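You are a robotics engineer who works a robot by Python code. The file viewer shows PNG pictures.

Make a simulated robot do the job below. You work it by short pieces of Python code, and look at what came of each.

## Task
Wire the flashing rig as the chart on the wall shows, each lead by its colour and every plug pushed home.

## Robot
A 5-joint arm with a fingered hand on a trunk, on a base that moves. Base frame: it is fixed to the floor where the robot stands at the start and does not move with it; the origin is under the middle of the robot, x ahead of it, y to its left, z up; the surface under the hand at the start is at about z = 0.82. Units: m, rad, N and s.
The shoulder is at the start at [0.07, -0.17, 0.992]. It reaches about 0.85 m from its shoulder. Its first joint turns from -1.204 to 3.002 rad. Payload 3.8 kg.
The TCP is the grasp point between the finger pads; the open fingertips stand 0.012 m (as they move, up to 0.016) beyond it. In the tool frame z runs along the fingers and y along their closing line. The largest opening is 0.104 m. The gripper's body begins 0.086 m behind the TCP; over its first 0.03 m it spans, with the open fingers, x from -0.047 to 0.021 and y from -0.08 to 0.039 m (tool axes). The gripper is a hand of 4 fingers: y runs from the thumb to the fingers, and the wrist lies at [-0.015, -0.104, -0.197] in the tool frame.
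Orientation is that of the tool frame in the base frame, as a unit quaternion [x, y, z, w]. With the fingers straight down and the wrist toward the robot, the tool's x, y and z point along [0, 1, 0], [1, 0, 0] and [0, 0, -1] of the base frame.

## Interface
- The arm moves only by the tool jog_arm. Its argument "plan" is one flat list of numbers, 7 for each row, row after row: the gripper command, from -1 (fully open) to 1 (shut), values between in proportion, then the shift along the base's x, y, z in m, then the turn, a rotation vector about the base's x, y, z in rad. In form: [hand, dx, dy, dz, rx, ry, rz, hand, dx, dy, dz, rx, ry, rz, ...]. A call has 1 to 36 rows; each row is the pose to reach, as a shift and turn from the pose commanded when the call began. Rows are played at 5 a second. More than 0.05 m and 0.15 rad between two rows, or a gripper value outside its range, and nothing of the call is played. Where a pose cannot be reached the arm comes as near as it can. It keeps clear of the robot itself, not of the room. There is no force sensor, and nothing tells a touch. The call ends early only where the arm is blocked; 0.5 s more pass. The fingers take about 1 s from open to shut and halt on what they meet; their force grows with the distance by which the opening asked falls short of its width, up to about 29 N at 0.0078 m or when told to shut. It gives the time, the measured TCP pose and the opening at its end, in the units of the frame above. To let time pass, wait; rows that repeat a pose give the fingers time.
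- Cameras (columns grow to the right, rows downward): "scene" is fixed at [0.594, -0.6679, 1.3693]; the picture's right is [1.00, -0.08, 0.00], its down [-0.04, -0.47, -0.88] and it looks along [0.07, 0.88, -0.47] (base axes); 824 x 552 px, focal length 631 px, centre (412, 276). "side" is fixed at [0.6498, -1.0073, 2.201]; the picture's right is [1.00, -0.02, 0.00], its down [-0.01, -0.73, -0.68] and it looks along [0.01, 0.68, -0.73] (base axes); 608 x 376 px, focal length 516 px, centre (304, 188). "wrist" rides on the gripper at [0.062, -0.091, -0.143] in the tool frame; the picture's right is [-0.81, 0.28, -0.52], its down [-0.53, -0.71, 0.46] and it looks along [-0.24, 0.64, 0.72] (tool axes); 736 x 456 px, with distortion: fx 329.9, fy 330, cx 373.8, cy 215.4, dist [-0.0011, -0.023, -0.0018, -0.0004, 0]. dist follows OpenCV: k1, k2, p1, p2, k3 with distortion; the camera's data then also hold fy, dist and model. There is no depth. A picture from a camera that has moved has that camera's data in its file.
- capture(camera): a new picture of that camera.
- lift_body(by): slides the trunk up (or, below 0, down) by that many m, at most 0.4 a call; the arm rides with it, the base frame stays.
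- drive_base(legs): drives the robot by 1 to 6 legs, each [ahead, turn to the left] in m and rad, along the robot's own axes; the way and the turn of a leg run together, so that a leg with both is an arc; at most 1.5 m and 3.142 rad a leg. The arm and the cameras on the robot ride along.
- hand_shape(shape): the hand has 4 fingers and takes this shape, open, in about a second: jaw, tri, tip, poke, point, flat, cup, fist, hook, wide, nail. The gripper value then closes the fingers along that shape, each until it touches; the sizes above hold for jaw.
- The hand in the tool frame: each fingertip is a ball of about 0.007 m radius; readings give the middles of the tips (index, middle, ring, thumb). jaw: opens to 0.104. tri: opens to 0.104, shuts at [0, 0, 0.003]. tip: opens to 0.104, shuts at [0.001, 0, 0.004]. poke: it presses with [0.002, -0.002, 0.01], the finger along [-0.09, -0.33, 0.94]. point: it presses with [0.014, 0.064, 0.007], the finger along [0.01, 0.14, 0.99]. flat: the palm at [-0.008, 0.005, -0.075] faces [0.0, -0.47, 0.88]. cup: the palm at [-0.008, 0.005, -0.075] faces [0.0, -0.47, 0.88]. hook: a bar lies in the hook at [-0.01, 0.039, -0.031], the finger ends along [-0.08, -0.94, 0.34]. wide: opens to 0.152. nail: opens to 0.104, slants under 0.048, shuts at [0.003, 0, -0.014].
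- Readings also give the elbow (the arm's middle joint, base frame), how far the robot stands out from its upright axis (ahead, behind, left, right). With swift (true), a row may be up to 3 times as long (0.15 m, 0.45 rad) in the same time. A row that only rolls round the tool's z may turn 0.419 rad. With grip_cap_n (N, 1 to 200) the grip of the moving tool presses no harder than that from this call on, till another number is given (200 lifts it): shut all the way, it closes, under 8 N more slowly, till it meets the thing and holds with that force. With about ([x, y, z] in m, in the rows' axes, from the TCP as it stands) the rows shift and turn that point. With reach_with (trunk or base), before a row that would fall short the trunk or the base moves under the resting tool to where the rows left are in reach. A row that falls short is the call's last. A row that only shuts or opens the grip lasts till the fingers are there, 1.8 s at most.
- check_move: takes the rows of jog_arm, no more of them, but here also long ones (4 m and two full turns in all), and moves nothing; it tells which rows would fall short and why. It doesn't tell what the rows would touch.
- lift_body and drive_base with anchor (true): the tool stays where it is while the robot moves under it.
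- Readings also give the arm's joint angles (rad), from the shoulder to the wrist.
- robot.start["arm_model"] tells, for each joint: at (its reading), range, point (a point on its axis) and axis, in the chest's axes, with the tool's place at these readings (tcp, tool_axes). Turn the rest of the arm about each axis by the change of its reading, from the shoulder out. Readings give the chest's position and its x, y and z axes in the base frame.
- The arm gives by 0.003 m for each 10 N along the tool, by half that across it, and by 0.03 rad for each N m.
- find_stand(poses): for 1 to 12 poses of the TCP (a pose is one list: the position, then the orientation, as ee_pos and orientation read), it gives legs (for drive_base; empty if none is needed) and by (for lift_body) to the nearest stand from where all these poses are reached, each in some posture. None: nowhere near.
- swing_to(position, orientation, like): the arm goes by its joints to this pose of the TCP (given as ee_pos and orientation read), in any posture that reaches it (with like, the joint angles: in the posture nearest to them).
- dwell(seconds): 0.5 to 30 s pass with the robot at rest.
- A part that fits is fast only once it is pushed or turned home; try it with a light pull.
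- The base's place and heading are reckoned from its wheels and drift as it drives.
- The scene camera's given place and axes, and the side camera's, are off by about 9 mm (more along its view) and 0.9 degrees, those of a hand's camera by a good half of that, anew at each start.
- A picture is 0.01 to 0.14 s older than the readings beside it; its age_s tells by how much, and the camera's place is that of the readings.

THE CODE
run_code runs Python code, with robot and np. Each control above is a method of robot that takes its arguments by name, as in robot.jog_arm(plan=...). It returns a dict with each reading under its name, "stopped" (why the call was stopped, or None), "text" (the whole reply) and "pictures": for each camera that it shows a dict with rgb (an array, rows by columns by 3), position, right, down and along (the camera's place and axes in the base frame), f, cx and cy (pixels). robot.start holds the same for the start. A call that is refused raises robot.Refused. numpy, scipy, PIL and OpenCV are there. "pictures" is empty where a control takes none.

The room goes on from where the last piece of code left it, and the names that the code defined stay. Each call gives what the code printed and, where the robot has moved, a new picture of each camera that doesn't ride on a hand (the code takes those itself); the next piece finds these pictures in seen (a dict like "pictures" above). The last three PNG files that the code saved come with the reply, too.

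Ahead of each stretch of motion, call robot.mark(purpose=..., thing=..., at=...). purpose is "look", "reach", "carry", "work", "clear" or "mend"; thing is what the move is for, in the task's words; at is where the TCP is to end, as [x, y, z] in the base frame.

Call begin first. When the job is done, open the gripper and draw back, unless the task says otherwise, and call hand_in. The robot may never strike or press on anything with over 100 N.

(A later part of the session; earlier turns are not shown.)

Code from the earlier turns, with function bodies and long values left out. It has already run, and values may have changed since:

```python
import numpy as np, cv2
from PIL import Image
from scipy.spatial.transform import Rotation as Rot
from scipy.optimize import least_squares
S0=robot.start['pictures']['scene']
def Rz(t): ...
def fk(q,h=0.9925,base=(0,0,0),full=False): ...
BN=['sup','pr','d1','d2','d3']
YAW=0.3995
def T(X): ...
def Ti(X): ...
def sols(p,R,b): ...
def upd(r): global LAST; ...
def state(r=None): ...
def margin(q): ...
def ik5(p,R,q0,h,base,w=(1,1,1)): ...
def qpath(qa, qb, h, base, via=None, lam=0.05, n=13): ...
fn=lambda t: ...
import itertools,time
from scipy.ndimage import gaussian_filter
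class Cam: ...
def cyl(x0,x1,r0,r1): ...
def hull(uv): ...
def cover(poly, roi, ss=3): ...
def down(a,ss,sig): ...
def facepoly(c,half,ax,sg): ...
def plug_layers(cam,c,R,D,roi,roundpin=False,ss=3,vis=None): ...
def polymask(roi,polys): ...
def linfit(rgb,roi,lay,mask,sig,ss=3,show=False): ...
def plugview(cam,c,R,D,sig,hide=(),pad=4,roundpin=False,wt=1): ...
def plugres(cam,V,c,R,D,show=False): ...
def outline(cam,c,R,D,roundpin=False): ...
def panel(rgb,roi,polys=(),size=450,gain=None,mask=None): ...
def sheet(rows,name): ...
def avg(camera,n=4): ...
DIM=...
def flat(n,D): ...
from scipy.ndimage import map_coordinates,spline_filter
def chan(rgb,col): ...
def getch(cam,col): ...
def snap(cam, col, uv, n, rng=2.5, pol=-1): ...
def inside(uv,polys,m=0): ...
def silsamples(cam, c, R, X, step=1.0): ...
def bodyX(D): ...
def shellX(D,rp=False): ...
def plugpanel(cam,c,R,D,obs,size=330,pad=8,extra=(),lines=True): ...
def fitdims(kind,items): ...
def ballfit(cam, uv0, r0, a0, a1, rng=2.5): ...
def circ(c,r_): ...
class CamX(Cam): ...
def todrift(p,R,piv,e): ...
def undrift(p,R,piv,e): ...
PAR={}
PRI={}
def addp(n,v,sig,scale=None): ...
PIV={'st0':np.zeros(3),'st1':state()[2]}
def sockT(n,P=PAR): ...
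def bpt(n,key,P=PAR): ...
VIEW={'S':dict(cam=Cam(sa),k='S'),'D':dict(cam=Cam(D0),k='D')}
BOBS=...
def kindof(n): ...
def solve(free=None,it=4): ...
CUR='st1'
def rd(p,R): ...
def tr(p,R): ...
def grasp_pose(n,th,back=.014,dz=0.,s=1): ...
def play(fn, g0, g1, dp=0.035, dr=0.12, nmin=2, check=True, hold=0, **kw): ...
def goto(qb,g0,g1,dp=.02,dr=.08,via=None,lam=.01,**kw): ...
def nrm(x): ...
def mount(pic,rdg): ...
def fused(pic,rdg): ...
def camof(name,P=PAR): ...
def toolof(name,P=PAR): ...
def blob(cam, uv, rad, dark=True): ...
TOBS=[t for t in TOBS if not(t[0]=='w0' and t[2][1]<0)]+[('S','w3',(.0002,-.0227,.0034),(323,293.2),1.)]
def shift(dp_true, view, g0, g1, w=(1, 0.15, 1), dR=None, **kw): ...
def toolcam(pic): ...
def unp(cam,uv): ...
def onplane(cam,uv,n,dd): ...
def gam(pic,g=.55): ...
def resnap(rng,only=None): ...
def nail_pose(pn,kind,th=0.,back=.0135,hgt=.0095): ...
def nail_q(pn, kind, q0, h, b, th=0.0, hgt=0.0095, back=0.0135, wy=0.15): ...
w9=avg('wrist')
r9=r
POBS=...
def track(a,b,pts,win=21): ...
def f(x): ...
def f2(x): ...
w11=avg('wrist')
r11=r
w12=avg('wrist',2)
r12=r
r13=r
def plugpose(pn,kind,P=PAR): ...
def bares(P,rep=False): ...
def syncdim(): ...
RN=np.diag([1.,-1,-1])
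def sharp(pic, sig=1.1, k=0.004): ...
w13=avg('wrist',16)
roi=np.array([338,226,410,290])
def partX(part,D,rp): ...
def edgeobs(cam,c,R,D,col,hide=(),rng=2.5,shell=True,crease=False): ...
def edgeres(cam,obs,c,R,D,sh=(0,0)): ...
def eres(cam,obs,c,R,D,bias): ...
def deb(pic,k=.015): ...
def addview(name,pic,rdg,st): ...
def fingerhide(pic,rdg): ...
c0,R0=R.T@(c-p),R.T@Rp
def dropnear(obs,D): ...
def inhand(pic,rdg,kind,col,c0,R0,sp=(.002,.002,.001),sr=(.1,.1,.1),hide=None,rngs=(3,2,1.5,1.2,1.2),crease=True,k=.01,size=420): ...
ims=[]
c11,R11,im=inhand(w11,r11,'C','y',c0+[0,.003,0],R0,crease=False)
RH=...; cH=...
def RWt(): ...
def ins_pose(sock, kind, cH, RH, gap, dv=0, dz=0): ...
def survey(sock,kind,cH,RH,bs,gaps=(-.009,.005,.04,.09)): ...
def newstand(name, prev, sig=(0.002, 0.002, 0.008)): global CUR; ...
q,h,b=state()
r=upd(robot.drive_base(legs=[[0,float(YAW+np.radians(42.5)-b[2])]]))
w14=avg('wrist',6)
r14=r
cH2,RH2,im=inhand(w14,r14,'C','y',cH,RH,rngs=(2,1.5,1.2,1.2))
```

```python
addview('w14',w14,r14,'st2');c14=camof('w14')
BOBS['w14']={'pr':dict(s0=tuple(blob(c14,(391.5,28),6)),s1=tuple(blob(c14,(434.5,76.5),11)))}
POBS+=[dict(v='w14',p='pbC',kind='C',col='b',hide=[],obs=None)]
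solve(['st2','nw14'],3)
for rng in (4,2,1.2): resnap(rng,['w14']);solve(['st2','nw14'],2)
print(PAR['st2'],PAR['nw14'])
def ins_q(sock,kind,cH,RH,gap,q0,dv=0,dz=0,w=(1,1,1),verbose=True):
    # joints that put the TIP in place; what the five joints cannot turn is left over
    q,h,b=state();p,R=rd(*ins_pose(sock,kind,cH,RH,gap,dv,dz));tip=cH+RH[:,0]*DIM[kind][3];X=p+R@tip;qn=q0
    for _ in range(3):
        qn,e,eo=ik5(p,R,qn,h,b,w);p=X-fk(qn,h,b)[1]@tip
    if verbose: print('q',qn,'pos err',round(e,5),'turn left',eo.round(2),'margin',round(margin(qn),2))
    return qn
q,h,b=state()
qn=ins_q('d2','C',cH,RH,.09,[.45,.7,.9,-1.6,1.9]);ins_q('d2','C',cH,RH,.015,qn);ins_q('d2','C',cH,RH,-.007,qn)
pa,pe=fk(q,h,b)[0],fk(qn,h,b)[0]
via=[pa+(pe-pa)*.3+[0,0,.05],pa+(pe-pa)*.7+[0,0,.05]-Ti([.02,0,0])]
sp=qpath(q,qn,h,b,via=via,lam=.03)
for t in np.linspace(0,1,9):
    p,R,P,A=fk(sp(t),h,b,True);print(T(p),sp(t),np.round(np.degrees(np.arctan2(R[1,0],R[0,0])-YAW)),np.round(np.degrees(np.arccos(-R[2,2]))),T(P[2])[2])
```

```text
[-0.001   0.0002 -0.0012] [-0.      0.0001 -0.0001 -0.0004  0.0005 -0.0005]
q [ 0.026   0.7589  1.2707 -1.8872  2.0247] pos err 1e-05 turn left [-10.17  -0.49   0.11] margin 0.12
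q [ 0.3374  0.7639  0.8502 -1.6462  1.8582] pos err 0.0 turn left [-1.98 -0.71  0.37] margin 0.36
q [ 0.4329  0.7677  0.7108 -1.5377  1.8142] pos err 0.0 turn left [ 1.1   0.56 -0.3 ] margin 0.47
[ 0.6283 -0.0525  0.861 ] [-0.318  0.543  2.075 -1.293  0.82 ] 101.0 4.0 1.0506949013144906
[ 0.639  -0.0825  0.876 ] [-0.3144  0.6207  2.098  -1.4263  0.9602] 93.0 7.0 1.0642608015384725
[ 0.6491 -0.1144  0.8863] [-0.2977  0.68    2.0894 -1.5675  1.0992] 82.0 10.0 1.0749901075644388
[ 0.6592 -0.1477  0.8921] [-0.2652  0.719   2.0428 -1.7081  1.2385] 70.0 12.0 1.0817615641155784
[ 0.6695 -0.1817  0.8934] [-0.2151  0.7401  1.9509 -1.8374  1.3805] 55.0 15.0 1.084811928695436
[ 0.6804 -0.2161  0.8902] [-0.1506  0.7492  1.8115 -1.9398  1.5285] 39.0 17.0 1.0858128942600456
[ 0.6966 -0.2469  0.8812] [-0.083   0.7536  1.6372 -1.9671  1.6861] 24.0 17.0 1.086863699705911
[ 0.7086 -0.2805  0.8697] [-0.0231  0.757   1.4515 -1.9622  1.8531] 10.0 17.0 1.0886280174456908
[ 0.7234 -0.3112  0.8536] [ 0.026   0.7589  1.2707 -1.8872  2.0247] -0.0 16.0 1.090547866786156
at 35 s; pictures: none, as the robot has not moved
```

```python
via=[pa+(pe-pa)*.3+[0,0,.03],pa+(pe-pa)*.7+[0,0,.015]]
sp=qpath(q,qn,h,b,via=via,lam=.08);print(min(margin(sp(t)) for t in np.linspace(0,1,30)),[round(fk(sp(t),h,b)[0][2],3) for t in np.linspace(0,1,8)])
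r=play(lambda t: fk(sp(t),h,b),1,1,.025,.11);print(r['text'])
w15=avg('wrist',8);r15=r;s15=avg('scene')
Image.fromarray(sharp(w15,k=.02)).resize((1472,912),Image.BICUBIC).save('a.png')
cH2,RH2,im=inhand(w15,r15,'C','y',cH,RH,sp=(.002,.0003,.002),rngs=(2,1.5,1.2,1.2))
sheet([[im,panel(s15['rgb'],np.array([470,310,620,410]),[],420)]],'b.png')
```

```text
0.1097583381774061 [np.float64(0.861), np.float64(0.867), np.float64(0.869), np.float64(0.869), np.float64(0.866), np.float64(0.862), np.float64(0.858), np.float64(0.854)]
19 rows; stopped None err mm (bench axes) [0.2554 1.5871 0.0858] deg 0.08 gap 0.0082 h 1.336
t: 39.7
ee_pos: [0.7871, -0.0038, 0.8537]
orientation: [0.97, 0.199, 0.0, 0.138]
finger_gap: 0.0082
shape: nail
fingertips: [[0.0051, 0.0103, -0.0138], [-0.0071, -0.0027, -0.0584], [-0.0251, -0.0047, -0.0662], [0.0039, -0.0137, -0.0144]]
joint angles: [0.024, 0.759, 0.0, 1.271, 0.0, -1.887, 2.026]
elbow: [0.5445, -0.0716, 1.0893]
joints allow a turn about the tool's z of: [0.175, -0.175]
trunk travel left (down, up): [-0.788, 0.152]
robot x, y, heading: [0.1306, 0.0001, 1.144]
stands out: [0.44, 0.272, 0.309, 0.641]
chest position: [0.1318, -0.0017, 1.336]
chest axes: [[0.4173, 0.9088, 0.0], [-0.9088, 0.4173, 0.0003], [0.0002, -0.0001, 1.0]]
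mid [ 5.31  0.31 -9.82] tip [ 25.12   0.96 -11.29] roll,pitch,yaw [11.1 -4.4 -1.5] sd [0.4 0.7 1. ] [1.2 0.9 0.9] rms 0.32
at 40 s; pictures: scene, side, a.png, b.png
```

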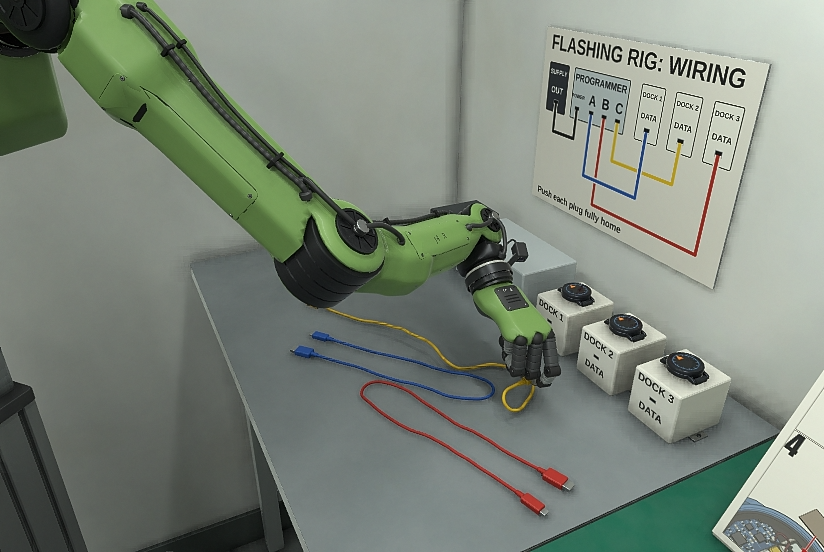

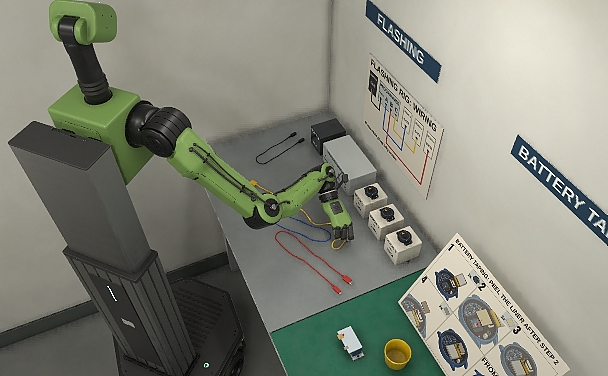

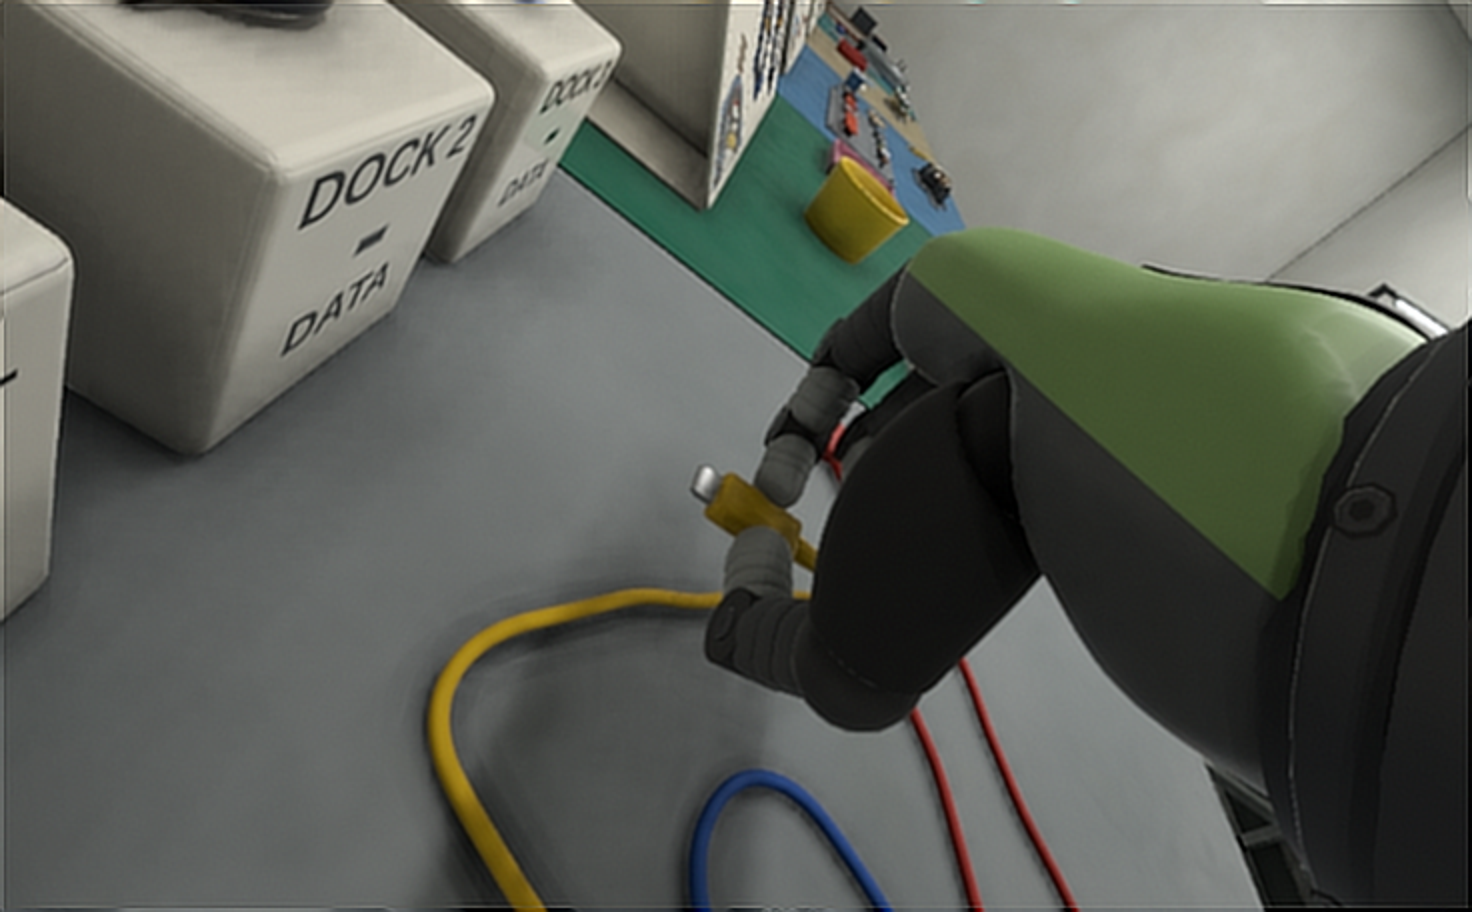

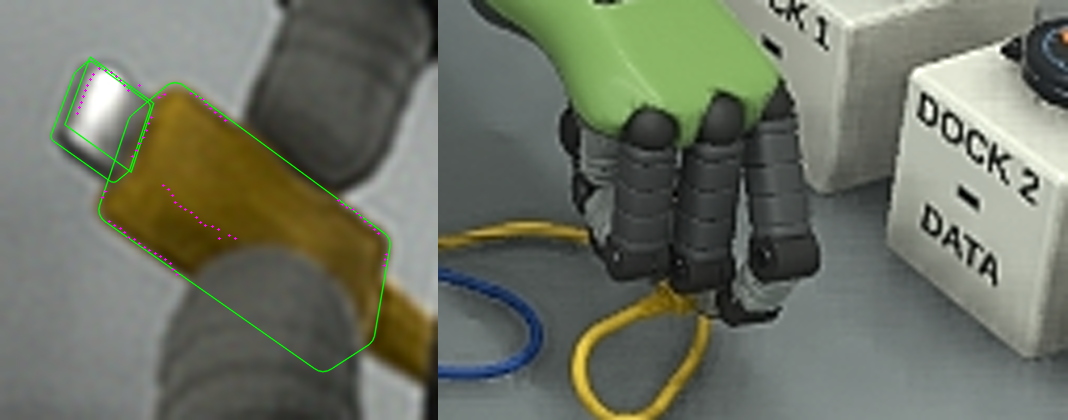

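```python
addp('rb',[.0025],.0015);addp('ebias',[0,0],.3)
HAND=[(345,330),(350,300),(358,290),(340,250),(345,228),(372,228),(380,210),(405,165),(443,135),(455,114),(495,108),(575,127),(660,140),(680,135),(736,150),(736,456),(635,456),(625,400),(560,365),(520,305),(465,360),(430,372),(390,360),(350,345)]
def boxlim(n,P=PAR):
    v,w_,dp,h=P['B'+n];return np.array([P['u0'][0],v-w_/2,P['zt'][0]]),np.array([P['u0'][0]+dp,v+w_/2,P['zt'][0]+h])
def edgept(n,ax,sg,t,eye,P=PAR):
    # outline points of a rounded box edge (bench axes): ax the edge's axis, sg the signs of the two other axes
    lo,hi=boxlim(n,P);r_=P['rb'][0];lo=lo+r_;hi=hi-r_;o=[i for i in range(3) if i!=ax]
    X=np.zeros((len(t),3));X[:,ax]=lo[ax]+(hi[ax]-lo[ax])*t;out=np.zeros(3)
    for i,s_ in zip(o,sg): X[:,i]=hi[i] if s_>0 else lo[i];out[i]=s_
    d_=eye-X[0];d_[ax]=0;L=np.linalg.norm(d_);d_/=L;e=np.zeros(3);e[ax]=1;m=np.cross(e,d_);m*=np.sign(m@out);m=m*np.sqrt(1-(r_/L)**2)+d_*r_/L
    return X+r_*m,m
def rayhit(o,X,lo,hi):
    d_=X-o;d_=np.where(np.abs(d_)<1e-9,1e-9,d_);t0=(lo-o)/d_;t1=(hi-o)/d_;a=np.minimum(t0,t1).max(1);b_=np.maximum(t0,t1).min(1);return (a<b_)&(a<1)&(b_>0)
def boxobs(view,rng=3,hide=(),names=BN,thr=2.5):
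    cam=camof(view);Q=RWt();eye=Q.T@cam.o;res_=[];H,W_=cam.rgb.shape[:2];wr=VIEW[view]['k']=='W'
    for n in names:
        lo,hi=boxlim(n)
        for ax in range(3):
            o=[i for i in range(3) if i!=ax]
            for sg in itertools.product((-1,1),repeat=2):
                if 2 in o and sg[1]<0: continue
                fr=[(eye[i]>hi[i]) if s_>0 else (eye[i]<lo[i]) for i,s_ in zip(o,sg)]
                if fr[0]==fr[1]: continue
                t=np.linspace(.12 if ax==2 else .03,.97,200);X,m=edgept(n,ax,sg,t,eye);Xw=X@Q.T;z=((Xw-cam.o)@cam.R)
                k=(z[:,2]>.03)&(np.abs(z[:,0])<1.3*z[:,2])&(np.abs(z[:,1])<.9*z[:,2])
                if k.sum()<3: continue
                t,X,Xw=t[k],X[k],Xw[k];uv=cam(Xw);tg=np.gradient(uv,axis=0);cs=np.cumsum(np.linalg.norm(tg,axis=1));k=np.r_[True,np.diff(np.floor(cs/3))>0]
                nn=np.c_[tg[:,1],-tg[:,0]];nn/=np.linalg.norm(nn,axis=1)[:,None];nn*=np.sign(((cam((X+m*.001)@Q.T)-uv)*nn).sum(1))[:,None]
                k&=(uv[:,0]>8)&(uv[:,0]<W_-8)&(uv[:,1]>8)&(uv[:,1]<H-8)&~inside(uv,list(hide)+([HAND] if wr else []),4)
                for n2 in BN:
                    l2,h2=boxlim(n2)
                    if n2!=n: k&=~rayhit(eye,X,l2-.004,h2+.004)
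                    if n2[0]=='d':
                        cc=(l2+h2)/2;k&=~rayhit(eye,eye+(X-eye)*3,np.array([cc[0]-.029,cc[1]-.037,h2[2]]),np.array([cc[0]+.029,cc[1]+.037,h2[2]+.02]))|((ax==1)&(sg[0]<0)&(eye[0]<cc[0]-.02))
                if k.sum()<3: continue
                off,st=snap(cam,'l',uv[k],nn[k],rng,0);g=st>thr
                if g.sum()>=3: res_.append(dict(n=n,ax=ax,sg=sg,t=t[k][g],nn=nn[k][g],uv=(uv[k]+nn[k]*off[:,None])[g]))
    return res_
def sockobs(view,n,half=None):
    # middle of the dark opening, measured in the rectified front
    cam=camof(view);Q=RWt();X0=sockT(n);hv,hz={'A':(.0105,.006),'B':(.0105,.006),'C':(.0105,.006),'POWER':(.0065,.0065),'OUT':(.0042,.0042)}.get(n,(.0085,.005))
    z=np.linalg.norm(Q@X0-cam.o)/cam.K[0,0];hv+=z*.7;hz+=z*.7;cv_,cz=0,0
    for _ in range(4):
        V,Z=np.meshgrid(np.linspace(-hv,hv,61)+cv_,np.linspace(-hz,hz,41)+cz);uv=cam((X0+np.c_[0*V.ravel(),V.ravel(),Z.ravel()])@Q.T)
        I=map_coordinates(getch(cam,'l'),[uv[:,1],uv[:,0]],order=3,prefilter=False,mode='nearest').reshape(V.shape)
        bg=np.percentile(I,80);lo=np.percentile(I,3);w_=np.clip(((bg-I)/(bg-lo)-.3)/.4,0,1);cv_=(w_*V).sum()/w_.sum();cz=(w_*Z).sum()/w_.sum()
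    size=[np.sqrt(12*(w_*(A-m)**2).sum()/w_.sum()) for A,m in ((V,cv_),(Z,cz))]
    return cam(Q@(X0+[0,cv_,cz]))[0],np.array([cv_,cz]),np.array(size),I
EOBS={};SOBS={}
def eobsres(v,cam,P):
    Q=Rz(P['yaw'][0]);eye=Q.T@cam.o;r=[]
    for o in EOBS[v]:
        X,_=edgept(o['n'],o['ax'],o['sg'],o['t'],eye,P);e=((cam(X@Q.T)-o['uv'])*o['nn']).sum(1)+P['ebias'][int(v[0]=='S')]
        r.append(e/(.25*max(1,np.sqrt(len(e)/3))))
    return np.concatenate(r) if r else np.zeros(0)
def bares(P,rep=False,views=None):
    C={v:camof(v,P) for v in (views or VIEW)};r=[]
    for v,bo in BOBS.items():
        if v not in C: continue
        for n,o in bo.items():
            o={k:x for k,x in o.items() if k[0]=='s' or v not in EOBS or k[1]=='B'}
            if v in SOBS: o={k:x for k,x in o.items() if k[0]!='s'}
            if o: r.append(((C[v]([bpt(n,k,P) for k in o])-np.array(list(o.values())))/np.array([[.25 if k[0]=='s' else (1.2 if v in 'SD' else 3)] for k in o])).ravel())
    for v in C:
        if v in EOBS:
            r.append(eobsres(v,C[v],P))
            if rep: print(v,'edges',len(r[-1]),np.sqrt(np.mean(r[-1]**2)).round(2) if len(r[-1]) else 0)
        for n,uv in SOBS.get(v,{}).items():
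            e=C[v](Rz(P['yaw'][0])@sockT(n,P))[0]-uv;r.append(e/.17)
            if rep: print(v,n,e.round(2))
    for v,hv,tp,uv,sg in TOBS:
        if v in C: p,R=toolof(hv,P);r.append((C[v](p+R@np.array(tp))[0]-uv)/sg)
    for o in POBS:
        if o['obs'] and o['v'] in C:
            e=eres(C[o['v']],o['obs'],*plugpose(o['p'],o['kind'],P),P['dim'+o['kind']],P['bias'][int(o['v'][0]=='S')]);r.append(e/(.2*max(1,np.sqrt(len(e)/8))))
    for n,(v0,sg) in PRI.items(): r.append((P[n]-v0)/sg)
    return np.concatenate(r)
def solve(free=None,it=4,views=None):
    names=[n for n in PAR if free is None or n in free];sc=np.concatenate([np.minimum(PRI[n][1],.003) for n in names])
    def mk(x):
        P=dict(PAR);i=0
        for n in names: k=len(PAR[n]);P[n]=PAR[n]+x[i:i+k]*sc[i:i+k];i+=k
        return P
    x=np.zeros(len(sc));J0=None
    for _ in range(it):
        r0=bares(mk(x),views=views)
        if J0 is None or _%3==0: J0=np.stack([(bares(mk(x+1e-3*e),views=views)-r0)/1e-3 for e in np.eye(len(x))],1)
        w_=1/(1+(r0/1.5)**2)**.35;w_[-sum(len(v) for v in PAR.values()):]=1;J=J0*w_[:,None]
        H=J.T@J;dx=-np.linalg.solve(H,J.T@(r0*w_));x+=dx
        if np.abs(dx).max()<.01: break
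    P=mk(x);sd=np.sqrt(np.diag(np.linalg.inv(H)))*sc;SD={};i=0
    for n in names: k=len(PAR[n]);SD[n]=sd[i:i+k];i+=k
    PAR.update(P);return SD
def boxshow(view,roi=None,size=900):
    cam=camof(view);roi=np.array(roi if roi is not None else [0,0,cam.rgb.shape[1],cam.rgb.shape[0]]);Q=RWt();eye=Q.T@cam.o;im=panel(cam.rgb,roi,[],size);s_=size/(roi[3]-roi[1]);f=lambda uv: tuple(int(round(v)) for v in (uv-roi[:2]+.5)*s_-.5)
    for o in EOBS.get(view,[]):
        X,_=edgept(o['n'],o['ax'],o['sg'],o['t'],eye)
        for a,b_ in zip(cam(X@Q.T),o['uv']): cv2.circle(im,f(b_),2,(255,0,255),-1);cv2.circle(im,f(a),1,(0,255,0),-1)
    for n,uv in SOBS.get(view,{}).items(): cv2.circle(im,f(uv),2,(255,0,255),-1);cv2.circle(im,f(cam(Q@sockT(n))[0]),1,(0,255,0),-1)
    return im
addview('w15',w15,r15,'st2')
SV={'S':['POWER','A','B','C','d1','d2','d3'],'w0':['A','B','C','d1','d2','d3'],'w2':['OUT'],'w3':['OUT','POWER','A'],'w4':['OUT','POWER','A'],'w6':['OUT'],'w8':['OUT'],'w9':['OUT'],'w14':['POWER','A'],'w15':['d2','d3']}
VIEW['S']['cam']=Cam(S0)
def reobs(views,rng):
    for v in views:
        EOBS[v]=boxobs(v,rng,VIEW[v].get('hide',()));SOBS[v]={n:sockobs(v,n)[0] for n in SV.get(v,[])}
for n in BN: PAR['B'+n][1:]+=[.001,.001,.0005]
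t0=time.time()
reobs(['w15'],5);solve(['st2','nw15','nw14'],3,['w15','w14'])
for rng in (3,2,1.5):
    reobs(SV,rng);resnap(1.2);SD=solve(it=3);syncdim()
print(time.time()-t0);bares(PAR,True)
for n in ('W','zt','yaw','u0','zs','rb','ebias','st1','st2','nw15','Bd1','Bd2','Bd3','Bpr','Bsup','dimA','dimC'): print(n,PAR[n]*1e3,SD[n]*1e3)
print([(v,n,(sockobs(v,n)[2]*1e3).round(1)) for v,n in (('w15','d2'),('w14','A'),('w3','A'),('w14','POWER'),('w8','OUT'))])
sheet([[boxshow('w15',[0,0,330,320])]],'a.png');sheet([[boxshow('S',[420,190,740,450],1000)]],'b.png')
```

```text
30.502136945724487
S edges 145 0.41
S POWER [ 0.13 -0.06]
S A [ 0.04 -0.14]
S B [0.2 0. ]
S C [ 0.12 -0.05]
S d1 [ 0.12 -0.02]
S d2 [0.13 0.03]
S d3 [-0.02 -0.04]
w0 edges 87 0.44
w0 A [-0.2   0.04]
w0 B [-0.08  0.04]
w0 C [-0.04  0.02]
w0 d1 [0.19 0.04]
w0 d2 [0.38 0.07]
w0 d3 [0.25 0.02]
w2 edges 159 0.47
w2 OUT [-0.84  0.36]
w3 edges 93 0.54
w3 OUT [0.21 0.02]
w3 POWER [0.05 0.2 ]
w3 A [ 0.17 -0.09]
w4 edges 90 0.7
w4 OUT [-1.    0.71]
w4 POWER [ 0.41 -0.2 ]
w4 A [ 0.29 -0.07]
w6 edges 148 0.34
w6 OUT [-0.86 -1.58]
w8 edges 108 0.4
w8 OUT [-2.82  0.03]
w9 edges 114 0.42
w9 OUT [-2.47  0.92]
w14 edges 55 0.69
w14 POWER [-0.69 -0.46]
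w14 A [-0.4  -0.12]
w15 edges 124 0.25
w15 d2 [-0.54 -0.03]
w15 d3 [-0.72 -0.14]
W [ 0.2391  2.2316 -0.4536 -8.1068 -1.3783  3.5628] [0.4183 0.441  0.5854 1.1341 1.2025 1.3624]
zt [821.2209] [0.5827]
yaw [398.1412] [2.1619]
u0 [836.1362] [1.2768]
zs [43.8689] [0.347]
rb [2.6176] [0.2973]
ebias [442.8391 266.2934] [117.0142  99.1948]
st1 [-3.5272  1.2329 -5.9296] [1.2584 1.4608 1.8161]
st2 [-0.8903 -0.1    -2.6777] [0.9807 1.2822 1.772 ]
nw15 [-0.1108  0.2376 -0.5716 -1.5715  0.7722  1.98  ] [0.5297 0.5325 0.3765 1.1757 1.2971 1.24  ]
Bd1 [-203.9523   72.7237   88.831    73.8703] [1.3701 0.4924 3.0797 0.4147]
Bd2 [-308.9302   71.6313   86.9485   74.1301] [1.3455 0.6003 3.2251 0.3969]
Bd3 [-413.3033   71.7972   90.8651   73.8594] [1.3614 0.6092 0.6275 0.4232]
Bpr [-25.3024 207.2548 108.295   88.2754] [1.5037 0.4619 0.3885 0.4434]
Bsup [144.6309  82.6071 107.9905  87.6649] [1.6139 0.3073 0.5048 0.4427]
dimA [25.4835 16.7141  8.4856  9.4904 12.117   4.2021] [0.1186 0.0928 0.1626 0.0955 0.1271 0.2405]
dimC [25.6015 12.832   7.4324  6.8619  8.464   2.4864] [0.1505 0.0862 0.1418 0.0971 0.134  0.1724]
[('w15', 'd2', array([9.8, 3.9])), ('w14', 'A', array([13. ,  5.3])), ('w3', 'A', array([13.3,  5.5])), ('w14', 'POWER', array([5.4, 5.3])), ('w8', 'OUT', array([9.6, 9.6]))]
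at 40 s; pictures: a.png, b.png
```

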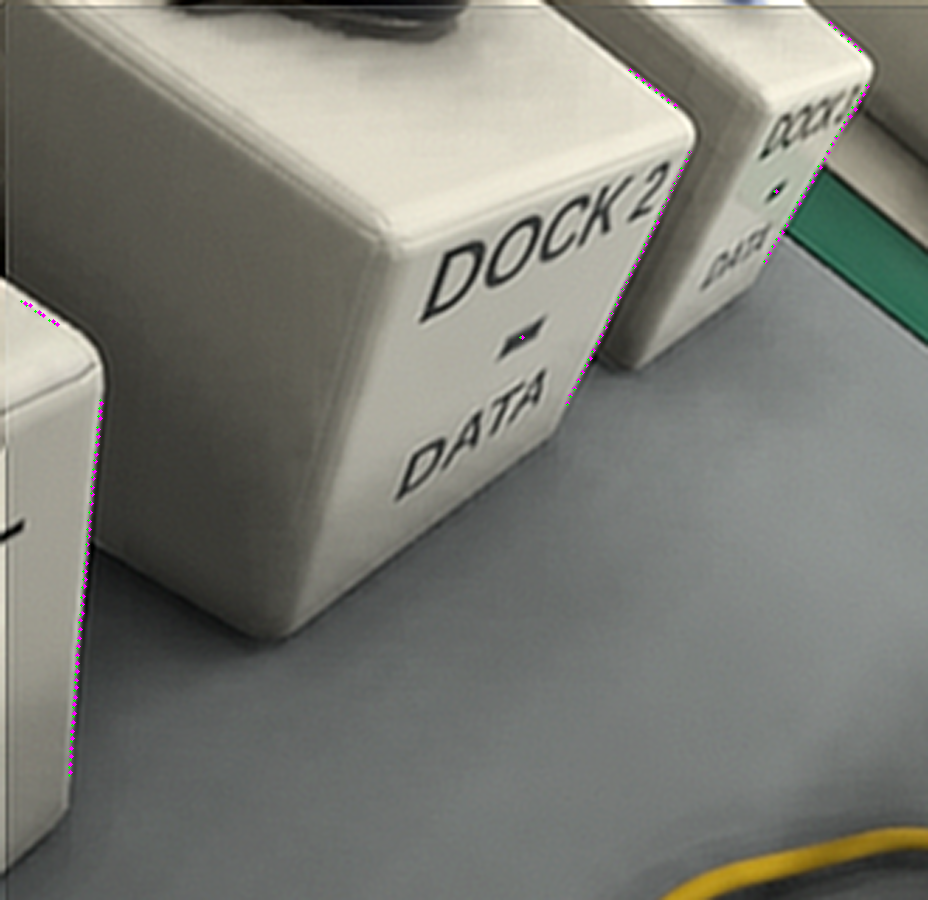

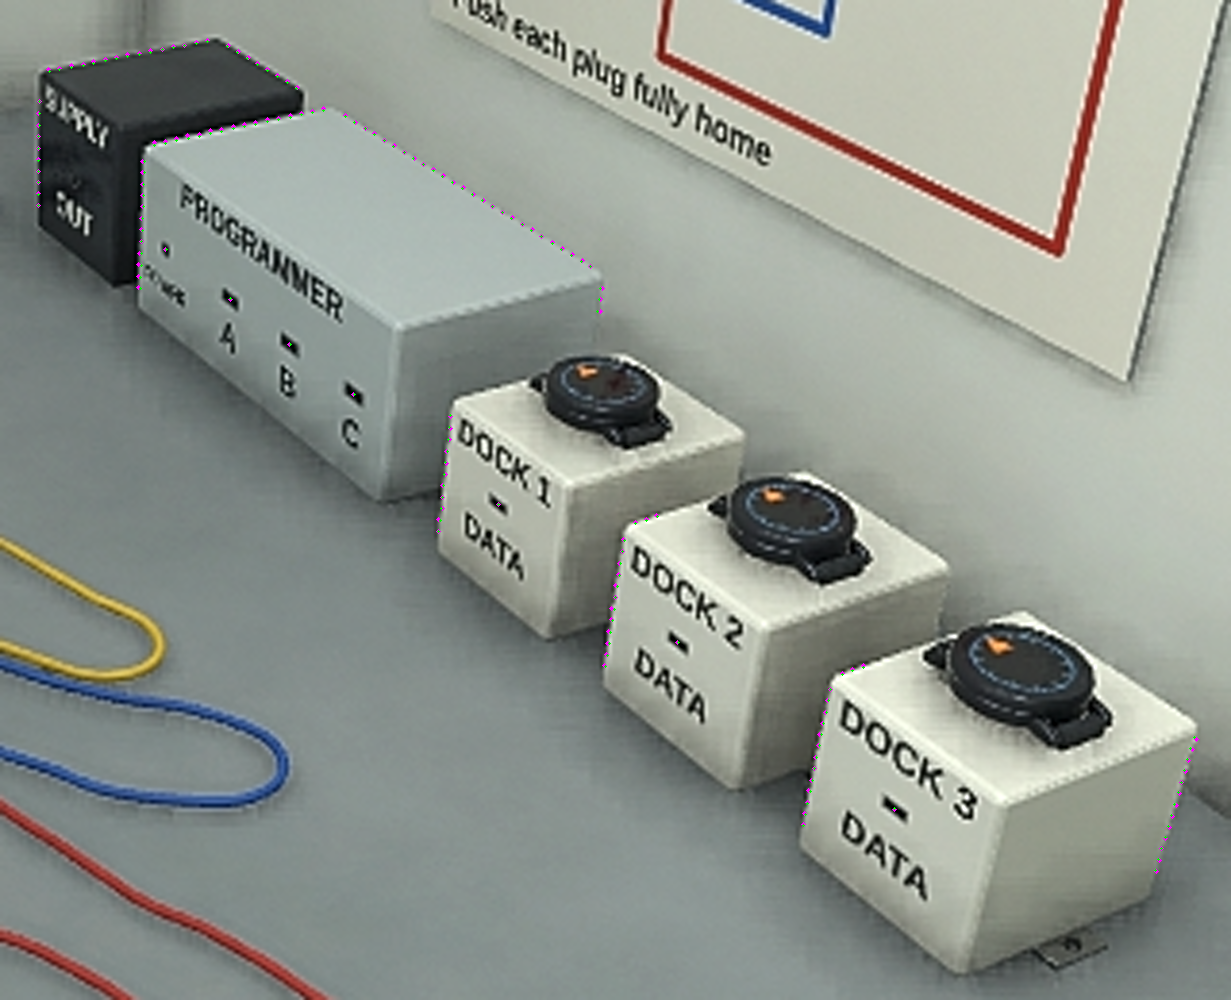

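```python
addp('su',[0],.0004)
def sockT(n,P=PAR,face=True):
    v=P['v'+n][0] if 'v'+n in P else P['B'+('sup' if n=='OUT' else n)][0]
    return np.array([P['u0'][0]+P['su'][0],v,P['zt'][0]+P['zs'][0]])
_so=sockobs
def sockobs(view,n):
    if n!='OUT': return _so(view,n)
    cam=camof(view);X=RWt()@sockT(n);uv=cam(X)[0];rad=.0036*cam.K[0,0]/((X-cam.o)@cam.R[:,2])
    I=gaussian_filter(cam.rgb.astype(float).mean(2),rad*.3)-gaussian_filter(cam.rgb.astype(float).mean(2),rad*.9);x0,y0=np.round(uv).astype(int)-3;sub=I[y0:y0+7,x0:x0+7];j,i=np.unravel_index(sub.argmin(),sub.shape);x,y=x0+i,y0+j
    par=lambda a,b_,c_: .5*(a-c_)/(a-2*b_+c_)
    return np.array([x+par(I[y,x-1],I[y,x],I[y,x+1]),y+par(I[y-1,x],I[y,x],I[y+1,x])]),0,0,0
_br=bares
def bares(P,rep=False,views=None):
    ex=np.r_[(P['Bd1'][1:]-P['Bd2'][1:])/1e-4,(P['Bd3'][1:]-P['Bd2'][1:])/1e-4,(P['Bd1'][0]+P['Bd3'][0]-2*P['Bd2'][0])/3e-4,(P['vA'][0]+P['vC'][0]-2*P['vB'][0])/1e-4]
    return np.r_[ex,_br(P,rep,views)]
import inspect
def watchhit(eye,X,l2,h2):
    cc=(l2+h2)/2;F=eye+(X-eye)*3
    return rayhit(eye,F,np.array([cc[0]-.024,cc[1]-.024,h2[2]]),np.array([cc[0]+.024,cc[1]+.024,h2[2]+.018]))|rayhit(eye,F,np.array([cc[0]-.016,cc[1]-.036,h2[2]]),np.array([cc[0]+.016,cc[1]+.036,h2[2]+.010]))
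def boxobs(view,rng=3,hide=(),names=BN,thr=2.5):
    cam=camof(view);Q=RWt();eye=Q.T@cam.o;res_=[];H,W_=cam.rgb.shape[:2];wr=VIEW[view]['k']=='W'
    for n in names:
        lo,hi=boxlim(n)
        for ax in range(3):
            o=[i for i in range(3) if i!=ax]
            for sg in itertools.product((-1,1),repeat=2):
                if 2 in o and sg[1]<0: continue
                fr=[(eye[i]>hi[i]) if s_>0 else (eye[i]<lo[i]) for i,s_ in zip(o,sg)]
                if fr[0]==fr[1]: continue
                t=np.linspace(.12 if ax==2 else .02,.98,300);X,m=edgept(n,ax,sg,t,eye);Xw=X@Q.T;z=((Xw-cam.o)@cam.R)
                k=(z[:,2]>.03)&(np.abs(z[:,0])<1.3*z[:,2])&(np.abs(z[:,1])<.9*z[:,2])
                if k.sum()<3: continue
                t,X,Xw=t[k],X[k],Xw[k];uv=cam(Xw);tg=np.gradient(uv,axis=0);cs=np.cumsum(np.linalg.norm(tg,axis=1));k=np.r_[True,np.diff(np.floor(cs/3))>0]
                nn=np.c_[tg[:,1],-tg[:,0]];nn/=np.linalg.norm(nn,axis=1)[:,None];nn*=np.sign(((cam((X+m*.001)@Q.T)-uv)*nn).sum(1))[:,None]
                k&=(uv[:,0]>8)&(uv[:,0]<W_-8)&(uv[:,1]>8)&(uv[:,1]<H-8)&~inside(uv,list(hide)+([HAND] if wr else []),4)
                for n2 in BN:
                    l2,h2=boxlim(n2)
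                    if n2!=n: k&=~rayhit(eye,X,l2-.003,h2+.003)
                    if n2[0]=='d': k&=~watchhit(eye,X,l2,h2)
                if k.sum()<3: continue
                off,st=snap(cam,'l',uv[k],nn[k],rng,0);g=st>thr
                if g.sum()>=3: res_.append(dict(n=n,ax=ax,sg=sg,t=t[k][g],nn=nn[k][g],uv=(uv[k]+nn[k]*off[:,None])[g]))
    return res_
for rng in (2,1.5):
    reobs(SV,rng);resnap(1.2);SD=solve(it=3);syncdim()
bares(PAR,True)
for n in ('W','zt','yaw','u0','su','zs','rb','ebias','st1','st2','nw15','Bd2','Bpr','Bsup'): print(n,PAR[n]*1e3,SD[n]*1e3)
def relplug(view,sock,kind,cH,RH):
    p,R=toolof(view);Q=RWt();tip=Q.T@(p+R@(cH+RH[:,0]*DIM[kind][3]))-sockT(sock);e=np.degrees(Rot.from_matrix(Q.T@R@RH).as_rotvec())
    print(view,'tip - socket (u,v,z) mm',(tip*1e3).round(2),'roll,pitch,yaw',e.round(1));return tip,e
ims=[]
for pic,rdg in ((w13,r13),(w14,r14),(w15,r15)):
    for cr in (False,True):
        cH2,RH2,im=inhand(pic,rdg,'C','y',cH,RH,sp=(.002,.0003,.002),rngs=(2,1.5,1.2,1.2),crease=cr);ims.append(im)
sheet([ims[0::2],ims[1::2]],'a.png')
```

```text
S edges 183 0.52
S POWER [-0.04  0.02]
S A [-0.1  -0.07]
S B [0.06 0.05]
S C [0.05 0.03]
S d1 [0.15 0.08]
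S d2 [0.12 0.02]
S d3 [0.18 0.03]
w0 edges 154 0.38
w0 A [-0.17  0.07]
w0 B [-0.13  0.05]
w0 C [-0.02  0.05]
w0 d1 [0.2  0.05]
w0 d2 [0.19 0.02]
w0 d3 [ 0.16 -0.01]
w2 edges 160 0.44
w2 OUT [0.7  0.46]
w3 edges 100 0.52
w3 OUT [0.51 0.99]
w3 POWER [0.01 0.31]
w3 A [ 0.18 -0.  ]
w4 edges 91 0.67
w4 OUT [0.71 0.1 ]
w4 POWER [ 0.2  -0.02]
w4 A [ 0.17 -0.03]
w6 edges 151 0.31
w6 OUT [0.56 0.1 ]
w8 edges 109 0.5
w8 OUT [0.   0.31]
w9 edges 118 0.5
w9 OUT [ 0.05 -0.07]
w14 edges 55 0.68
w14 POWER [-1.01 -0.4 ]
w14 A [-0.68 -0.13]
w15 edges 135 0.19
w15 d2 [ 0.03 -0.05]
w15 d3 [ 0.05 -0.02]
W [ 0.4448  2.4777 -0.7358 -6.6352 -2.3263  3.3321] [0.409  0.432  0.5746 1.0905 1.1557 1.3375]
zt [821.5328] [0.5627]
yaw [399.5624] [2.1442]
u0 [836.9539] [1.2709]
su [-0.6229] [0.1063]
zs [43.7989] [0.3338]
rb [2.5534] [0.3196]
ebias [263.2329 160.6688] [90.6276 86.3131]
st1 [-2.9475  1.4354 -5.0474] [1.2209 1.4183 1.7746]
st2 [-0.1546 -0.1976 -1.7378] [0.957  1.2506 1.74  ]
nw15 [-0.0724  0.1709 -0.9017 -1.9298  0.7565  2.4993] [0.5269 0.5254 0.3604 1.0865 1.2223 1.2088]
Bd2 [-309.2186   73.8035   88.1697   73.4221] [1.3159 0.3218 0.3626 0.3907]
Bpr [-25.7626 207.5109 108.2009  88.3491] [1.4661 0.4538 0.3994 0.4396]
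Bsup [144.3316  82.9975 108.4567  87.757 ] [1.5777 0.2794 0.4934 0.44  ]
mid [  4.99  -0.44 -10.64] tip [ 24.84  -0.28 -11.46] roll,pitch,yaw [ 4.5 -2.4 -0.4] sd [0.2 0.3 0.4] [1.5 0.6 0.6] rms 0.15
mid [  5.    -0.45 -10.65] tip [ 24.85  -0.29 -11.47] roll,pitch,yaw [ 4.6 -2.4 -0.4] sd [0.2 0.3 0.4] [1.  0.7 0.6] rms 0.14
mid [  4.98   0.02 -10.1 ] tip [ 24.8    0.98 -11.03] roll,pitch,yaw [10.  -2.9 -2.5] sd [0.4 0.7 1. ] [1.8 0.8 0.8] rms 0.22
mid [ 4.67  0.63 -9.22] tip [ 24.49   1.65 -10.06] roll,pitch,yaw [ 7.9 -2.6 -2.8] sd [0.4 0.7 1. ] [1.3 0.9 0.8] rms 0.22
mid [ 5.32  0.15 -9.58] tip [ 25.12   0.85 -10.95] roll,pitch,yaw [11.  -4.2 -1.7] sd [0.5 0.9 1.3] [2. 1. 1.] rms 0.33
mid [ 5.2   0.35 -9.25] tip [ 25.01   1.1  -10.58] roll,pitch,yaw [10.3 -4.  -1.8] sd [0.4 0.7 1.1] [1.2 1.  0.9] rms 0.31
at 40 s; pictures: a.png
```

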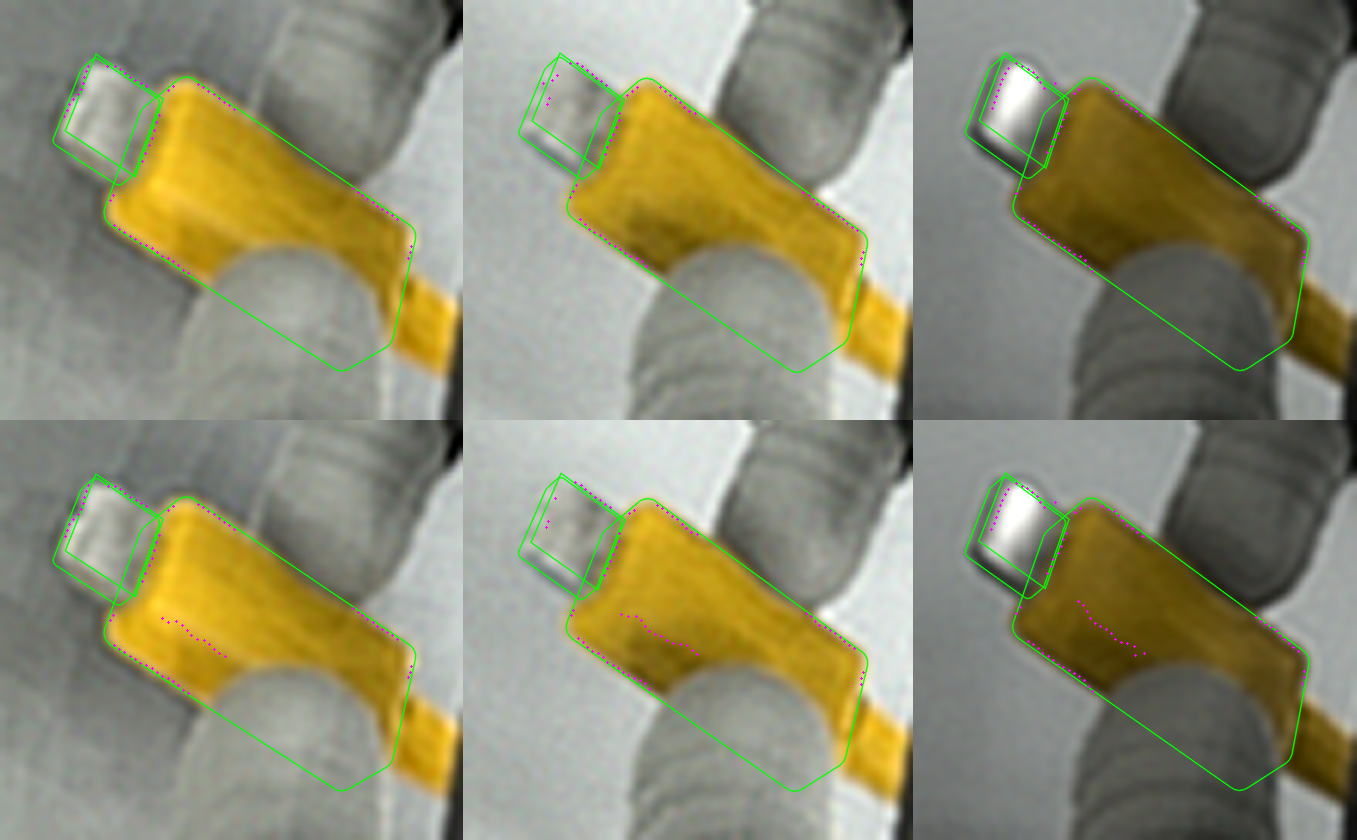

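```python
def inhand(pic,rdg,kind,col,c0,R0,ymid=None,sp=(.003,.00025,.003),sr=(.15,.1,.1),hide=None,rngs=(2,1.5,1.2,1.2),crease=False,shell=False,k=.01,size=420,quiet=False):
    tc=toolcam(deb(pic,k));D=DIM[kind];hide=fingerhide(pic,rdg) if hide is None else hide;x=np.zeros(6);piv=np.array([-.013,0,0]);m0=c0+R0@piv
    def un(x):
        R=R0@Rot.from_rotvec(x[3:]).as_matrix();return m0+x[:3]-R@piv,R
    x0=np.zeros(6)
    if ymid is not None: x0[1]=ymid-m0[1]
    for rng in rngs:
        obs=[o for o in dropnear(edgeobs(tc,*un(x),D,col,hide,rng,crease=crease and rng<2.5),D) if shell or o['part']!=1]
        f=lambda x: eres(tc,obs,*un(x),D,PAR['bias'][0])/.3
        for _ in range(4):
            e=f(x);J=np.stack([(f(x+v)-e)/v.sum() for v in np.diag([1e-5]*3+[1e-3]*3)],1);w_=1/(1+(e/.8)**2)**.5;Jw=J*w_[:,None];Pm=np.diag(1/np.r_[sp,sr]**2)
            H=Jw.T@Jw+Pm;x=x-np.linalg.solve(H,Jw.T@(e*w_)+Pm@(x-x0))
    c,R=un(x);sd=np.sqrt(np.diag(np.linalg.inv(H)))
    if not quiet: print('mid',((c+R@piv)*1e3).round(2),'tip',((c+R[:,0]*D[3])*1e3).round(2),'roll,pitch,yaw',np.degrees(Rot.from_matrix(RN.T@R).as_rotvec()).round(1),'sd',(sd[:3]*1e3).round(1),np.degrees(sd[3:]).round(1),'rms',(np.sqrt(np.mean(f(x)**2))*.3).round(2))
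    return c,R,plugpanel(tc,c,R,D,obs,size)
p,R=toolof('w9');c,Rp=plugpose('pyC2','C');c0,R0=R.T@(c-p),R.T@Rp
print('on the bench',(c0+R0@[-.013,0,0])*1e3,np.degrees(Rot.from_matrix(RN.T@R0).as_rotvec()))
inhand(w9,r9,'C','y',c0,R0,sp=(.003,.003,.0002))
c12,R12,_=inhand(w12,r12,'C','y',c0+[.001,.0025,0],R0,sp=(.003,.003,.0002),rngs=(3,2,1.5,1.2))
ims=[];fp=[(391,243),(379,275)]
for pic,rdg in ((w13,r13),(w14,r14),(w15,r15)):
    cH2,RH2,im=inhand(pic,rdg,'C','y',cH,RH,ymid=(c12+R12@[-.013,0,0])[1]);ims.append(im)
    tc=toolcam(deb(pic));print('   index',ballfit(tc,(391.5,241.5),12,150,260,1.5),'thumb',ballfit(tc,(380.5,280.5),16.5,200,340,1.5))
tc=toolcam(deb(w12));print('   index',ballfit(tc,(391.5,241.5),12,150,260,1.5),'thumb',ballfit(tc,(380.5,280.5),16.5,200,340,1.5))
relplug('w15','d2','C',cH2,RH2)
sheet([ims,[panel(sharp(x),roi,[],420) for x in (w13,w14,w15)]],'a.png')
```

```text
on the bench [  4.1072  -2.9257 -11.5773] [-0.2079 -2.6019 -0.1144]
mid [  4.15  -2.96 -11.6 ] tip [ 23.99  -2.96 -12.67] roll,pitch,yaw [-3.  -3.1 -0.1] sd [0.1 0.1 0.2] [1.6 0.6 0.4] rms 0.14
mid [  4.66  -0.58 -11.61] tip [ 24.49   0.14 -12.64] roll,pitch,yaw [-2.3 -2.9 -2.1] sd [0.1 0.1 0.2] [2.  0.7 0.5] rms 0.2
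mid [  5.04  -0.55 -10.79] tip [ 24.88  -0.52 -11.8 ] roll,pitch,yaw [ 4.5 -2.9  0. ] sd [0.1 0.2 0.3] [1.4 0.5 0.5] rms 0.1
   index (array([389.7473, 240.7019]), np.float64(11.932947591960062)) thumb (array([381.7112, 278.2945]), np.float64(16.06975418010116))
mid [  5.32  -0.51 -10.89] tip [ 25.14   0.29 -11.91] roll,pitch,yaw [11.5 -3.2 -2. ] sd [0.1 0.2 0.4] [1.  0.5 0.6] rms 0.19
   index (array([389.1393, 240.1009]), np.float64(11.927069164067166)) thumb (array([381.0927, 277.8773]), np.float64(15.78529863832598))
mid [  5.41  -0.52 -10.47] tip [ 25.2    1.16 -10.56] roll,pitch,yaw [12.5 -0.8 -4.8] sd [0.1 0.2 0.4] [1. 1. 1.] rms 0.34
   index (array([388.5012, 240.4001]), np.float64(11.879282007546223)) thumb (array([379.8459, 278.2115]), np.float64(15.980790582118724))
   index (array([391.5307, 238.1577]), np.float64(12.152661117816338)) thumb (array([382.6381, 280.061 ]), np.float64(16.58976764408939))
w15 tip - socket (u,v,z) mm [-87.59  -0.63  -4.12] roll,pitch,yaw [-3.3  1.8 -4.7]
at 40 s; pictures: a.png
```

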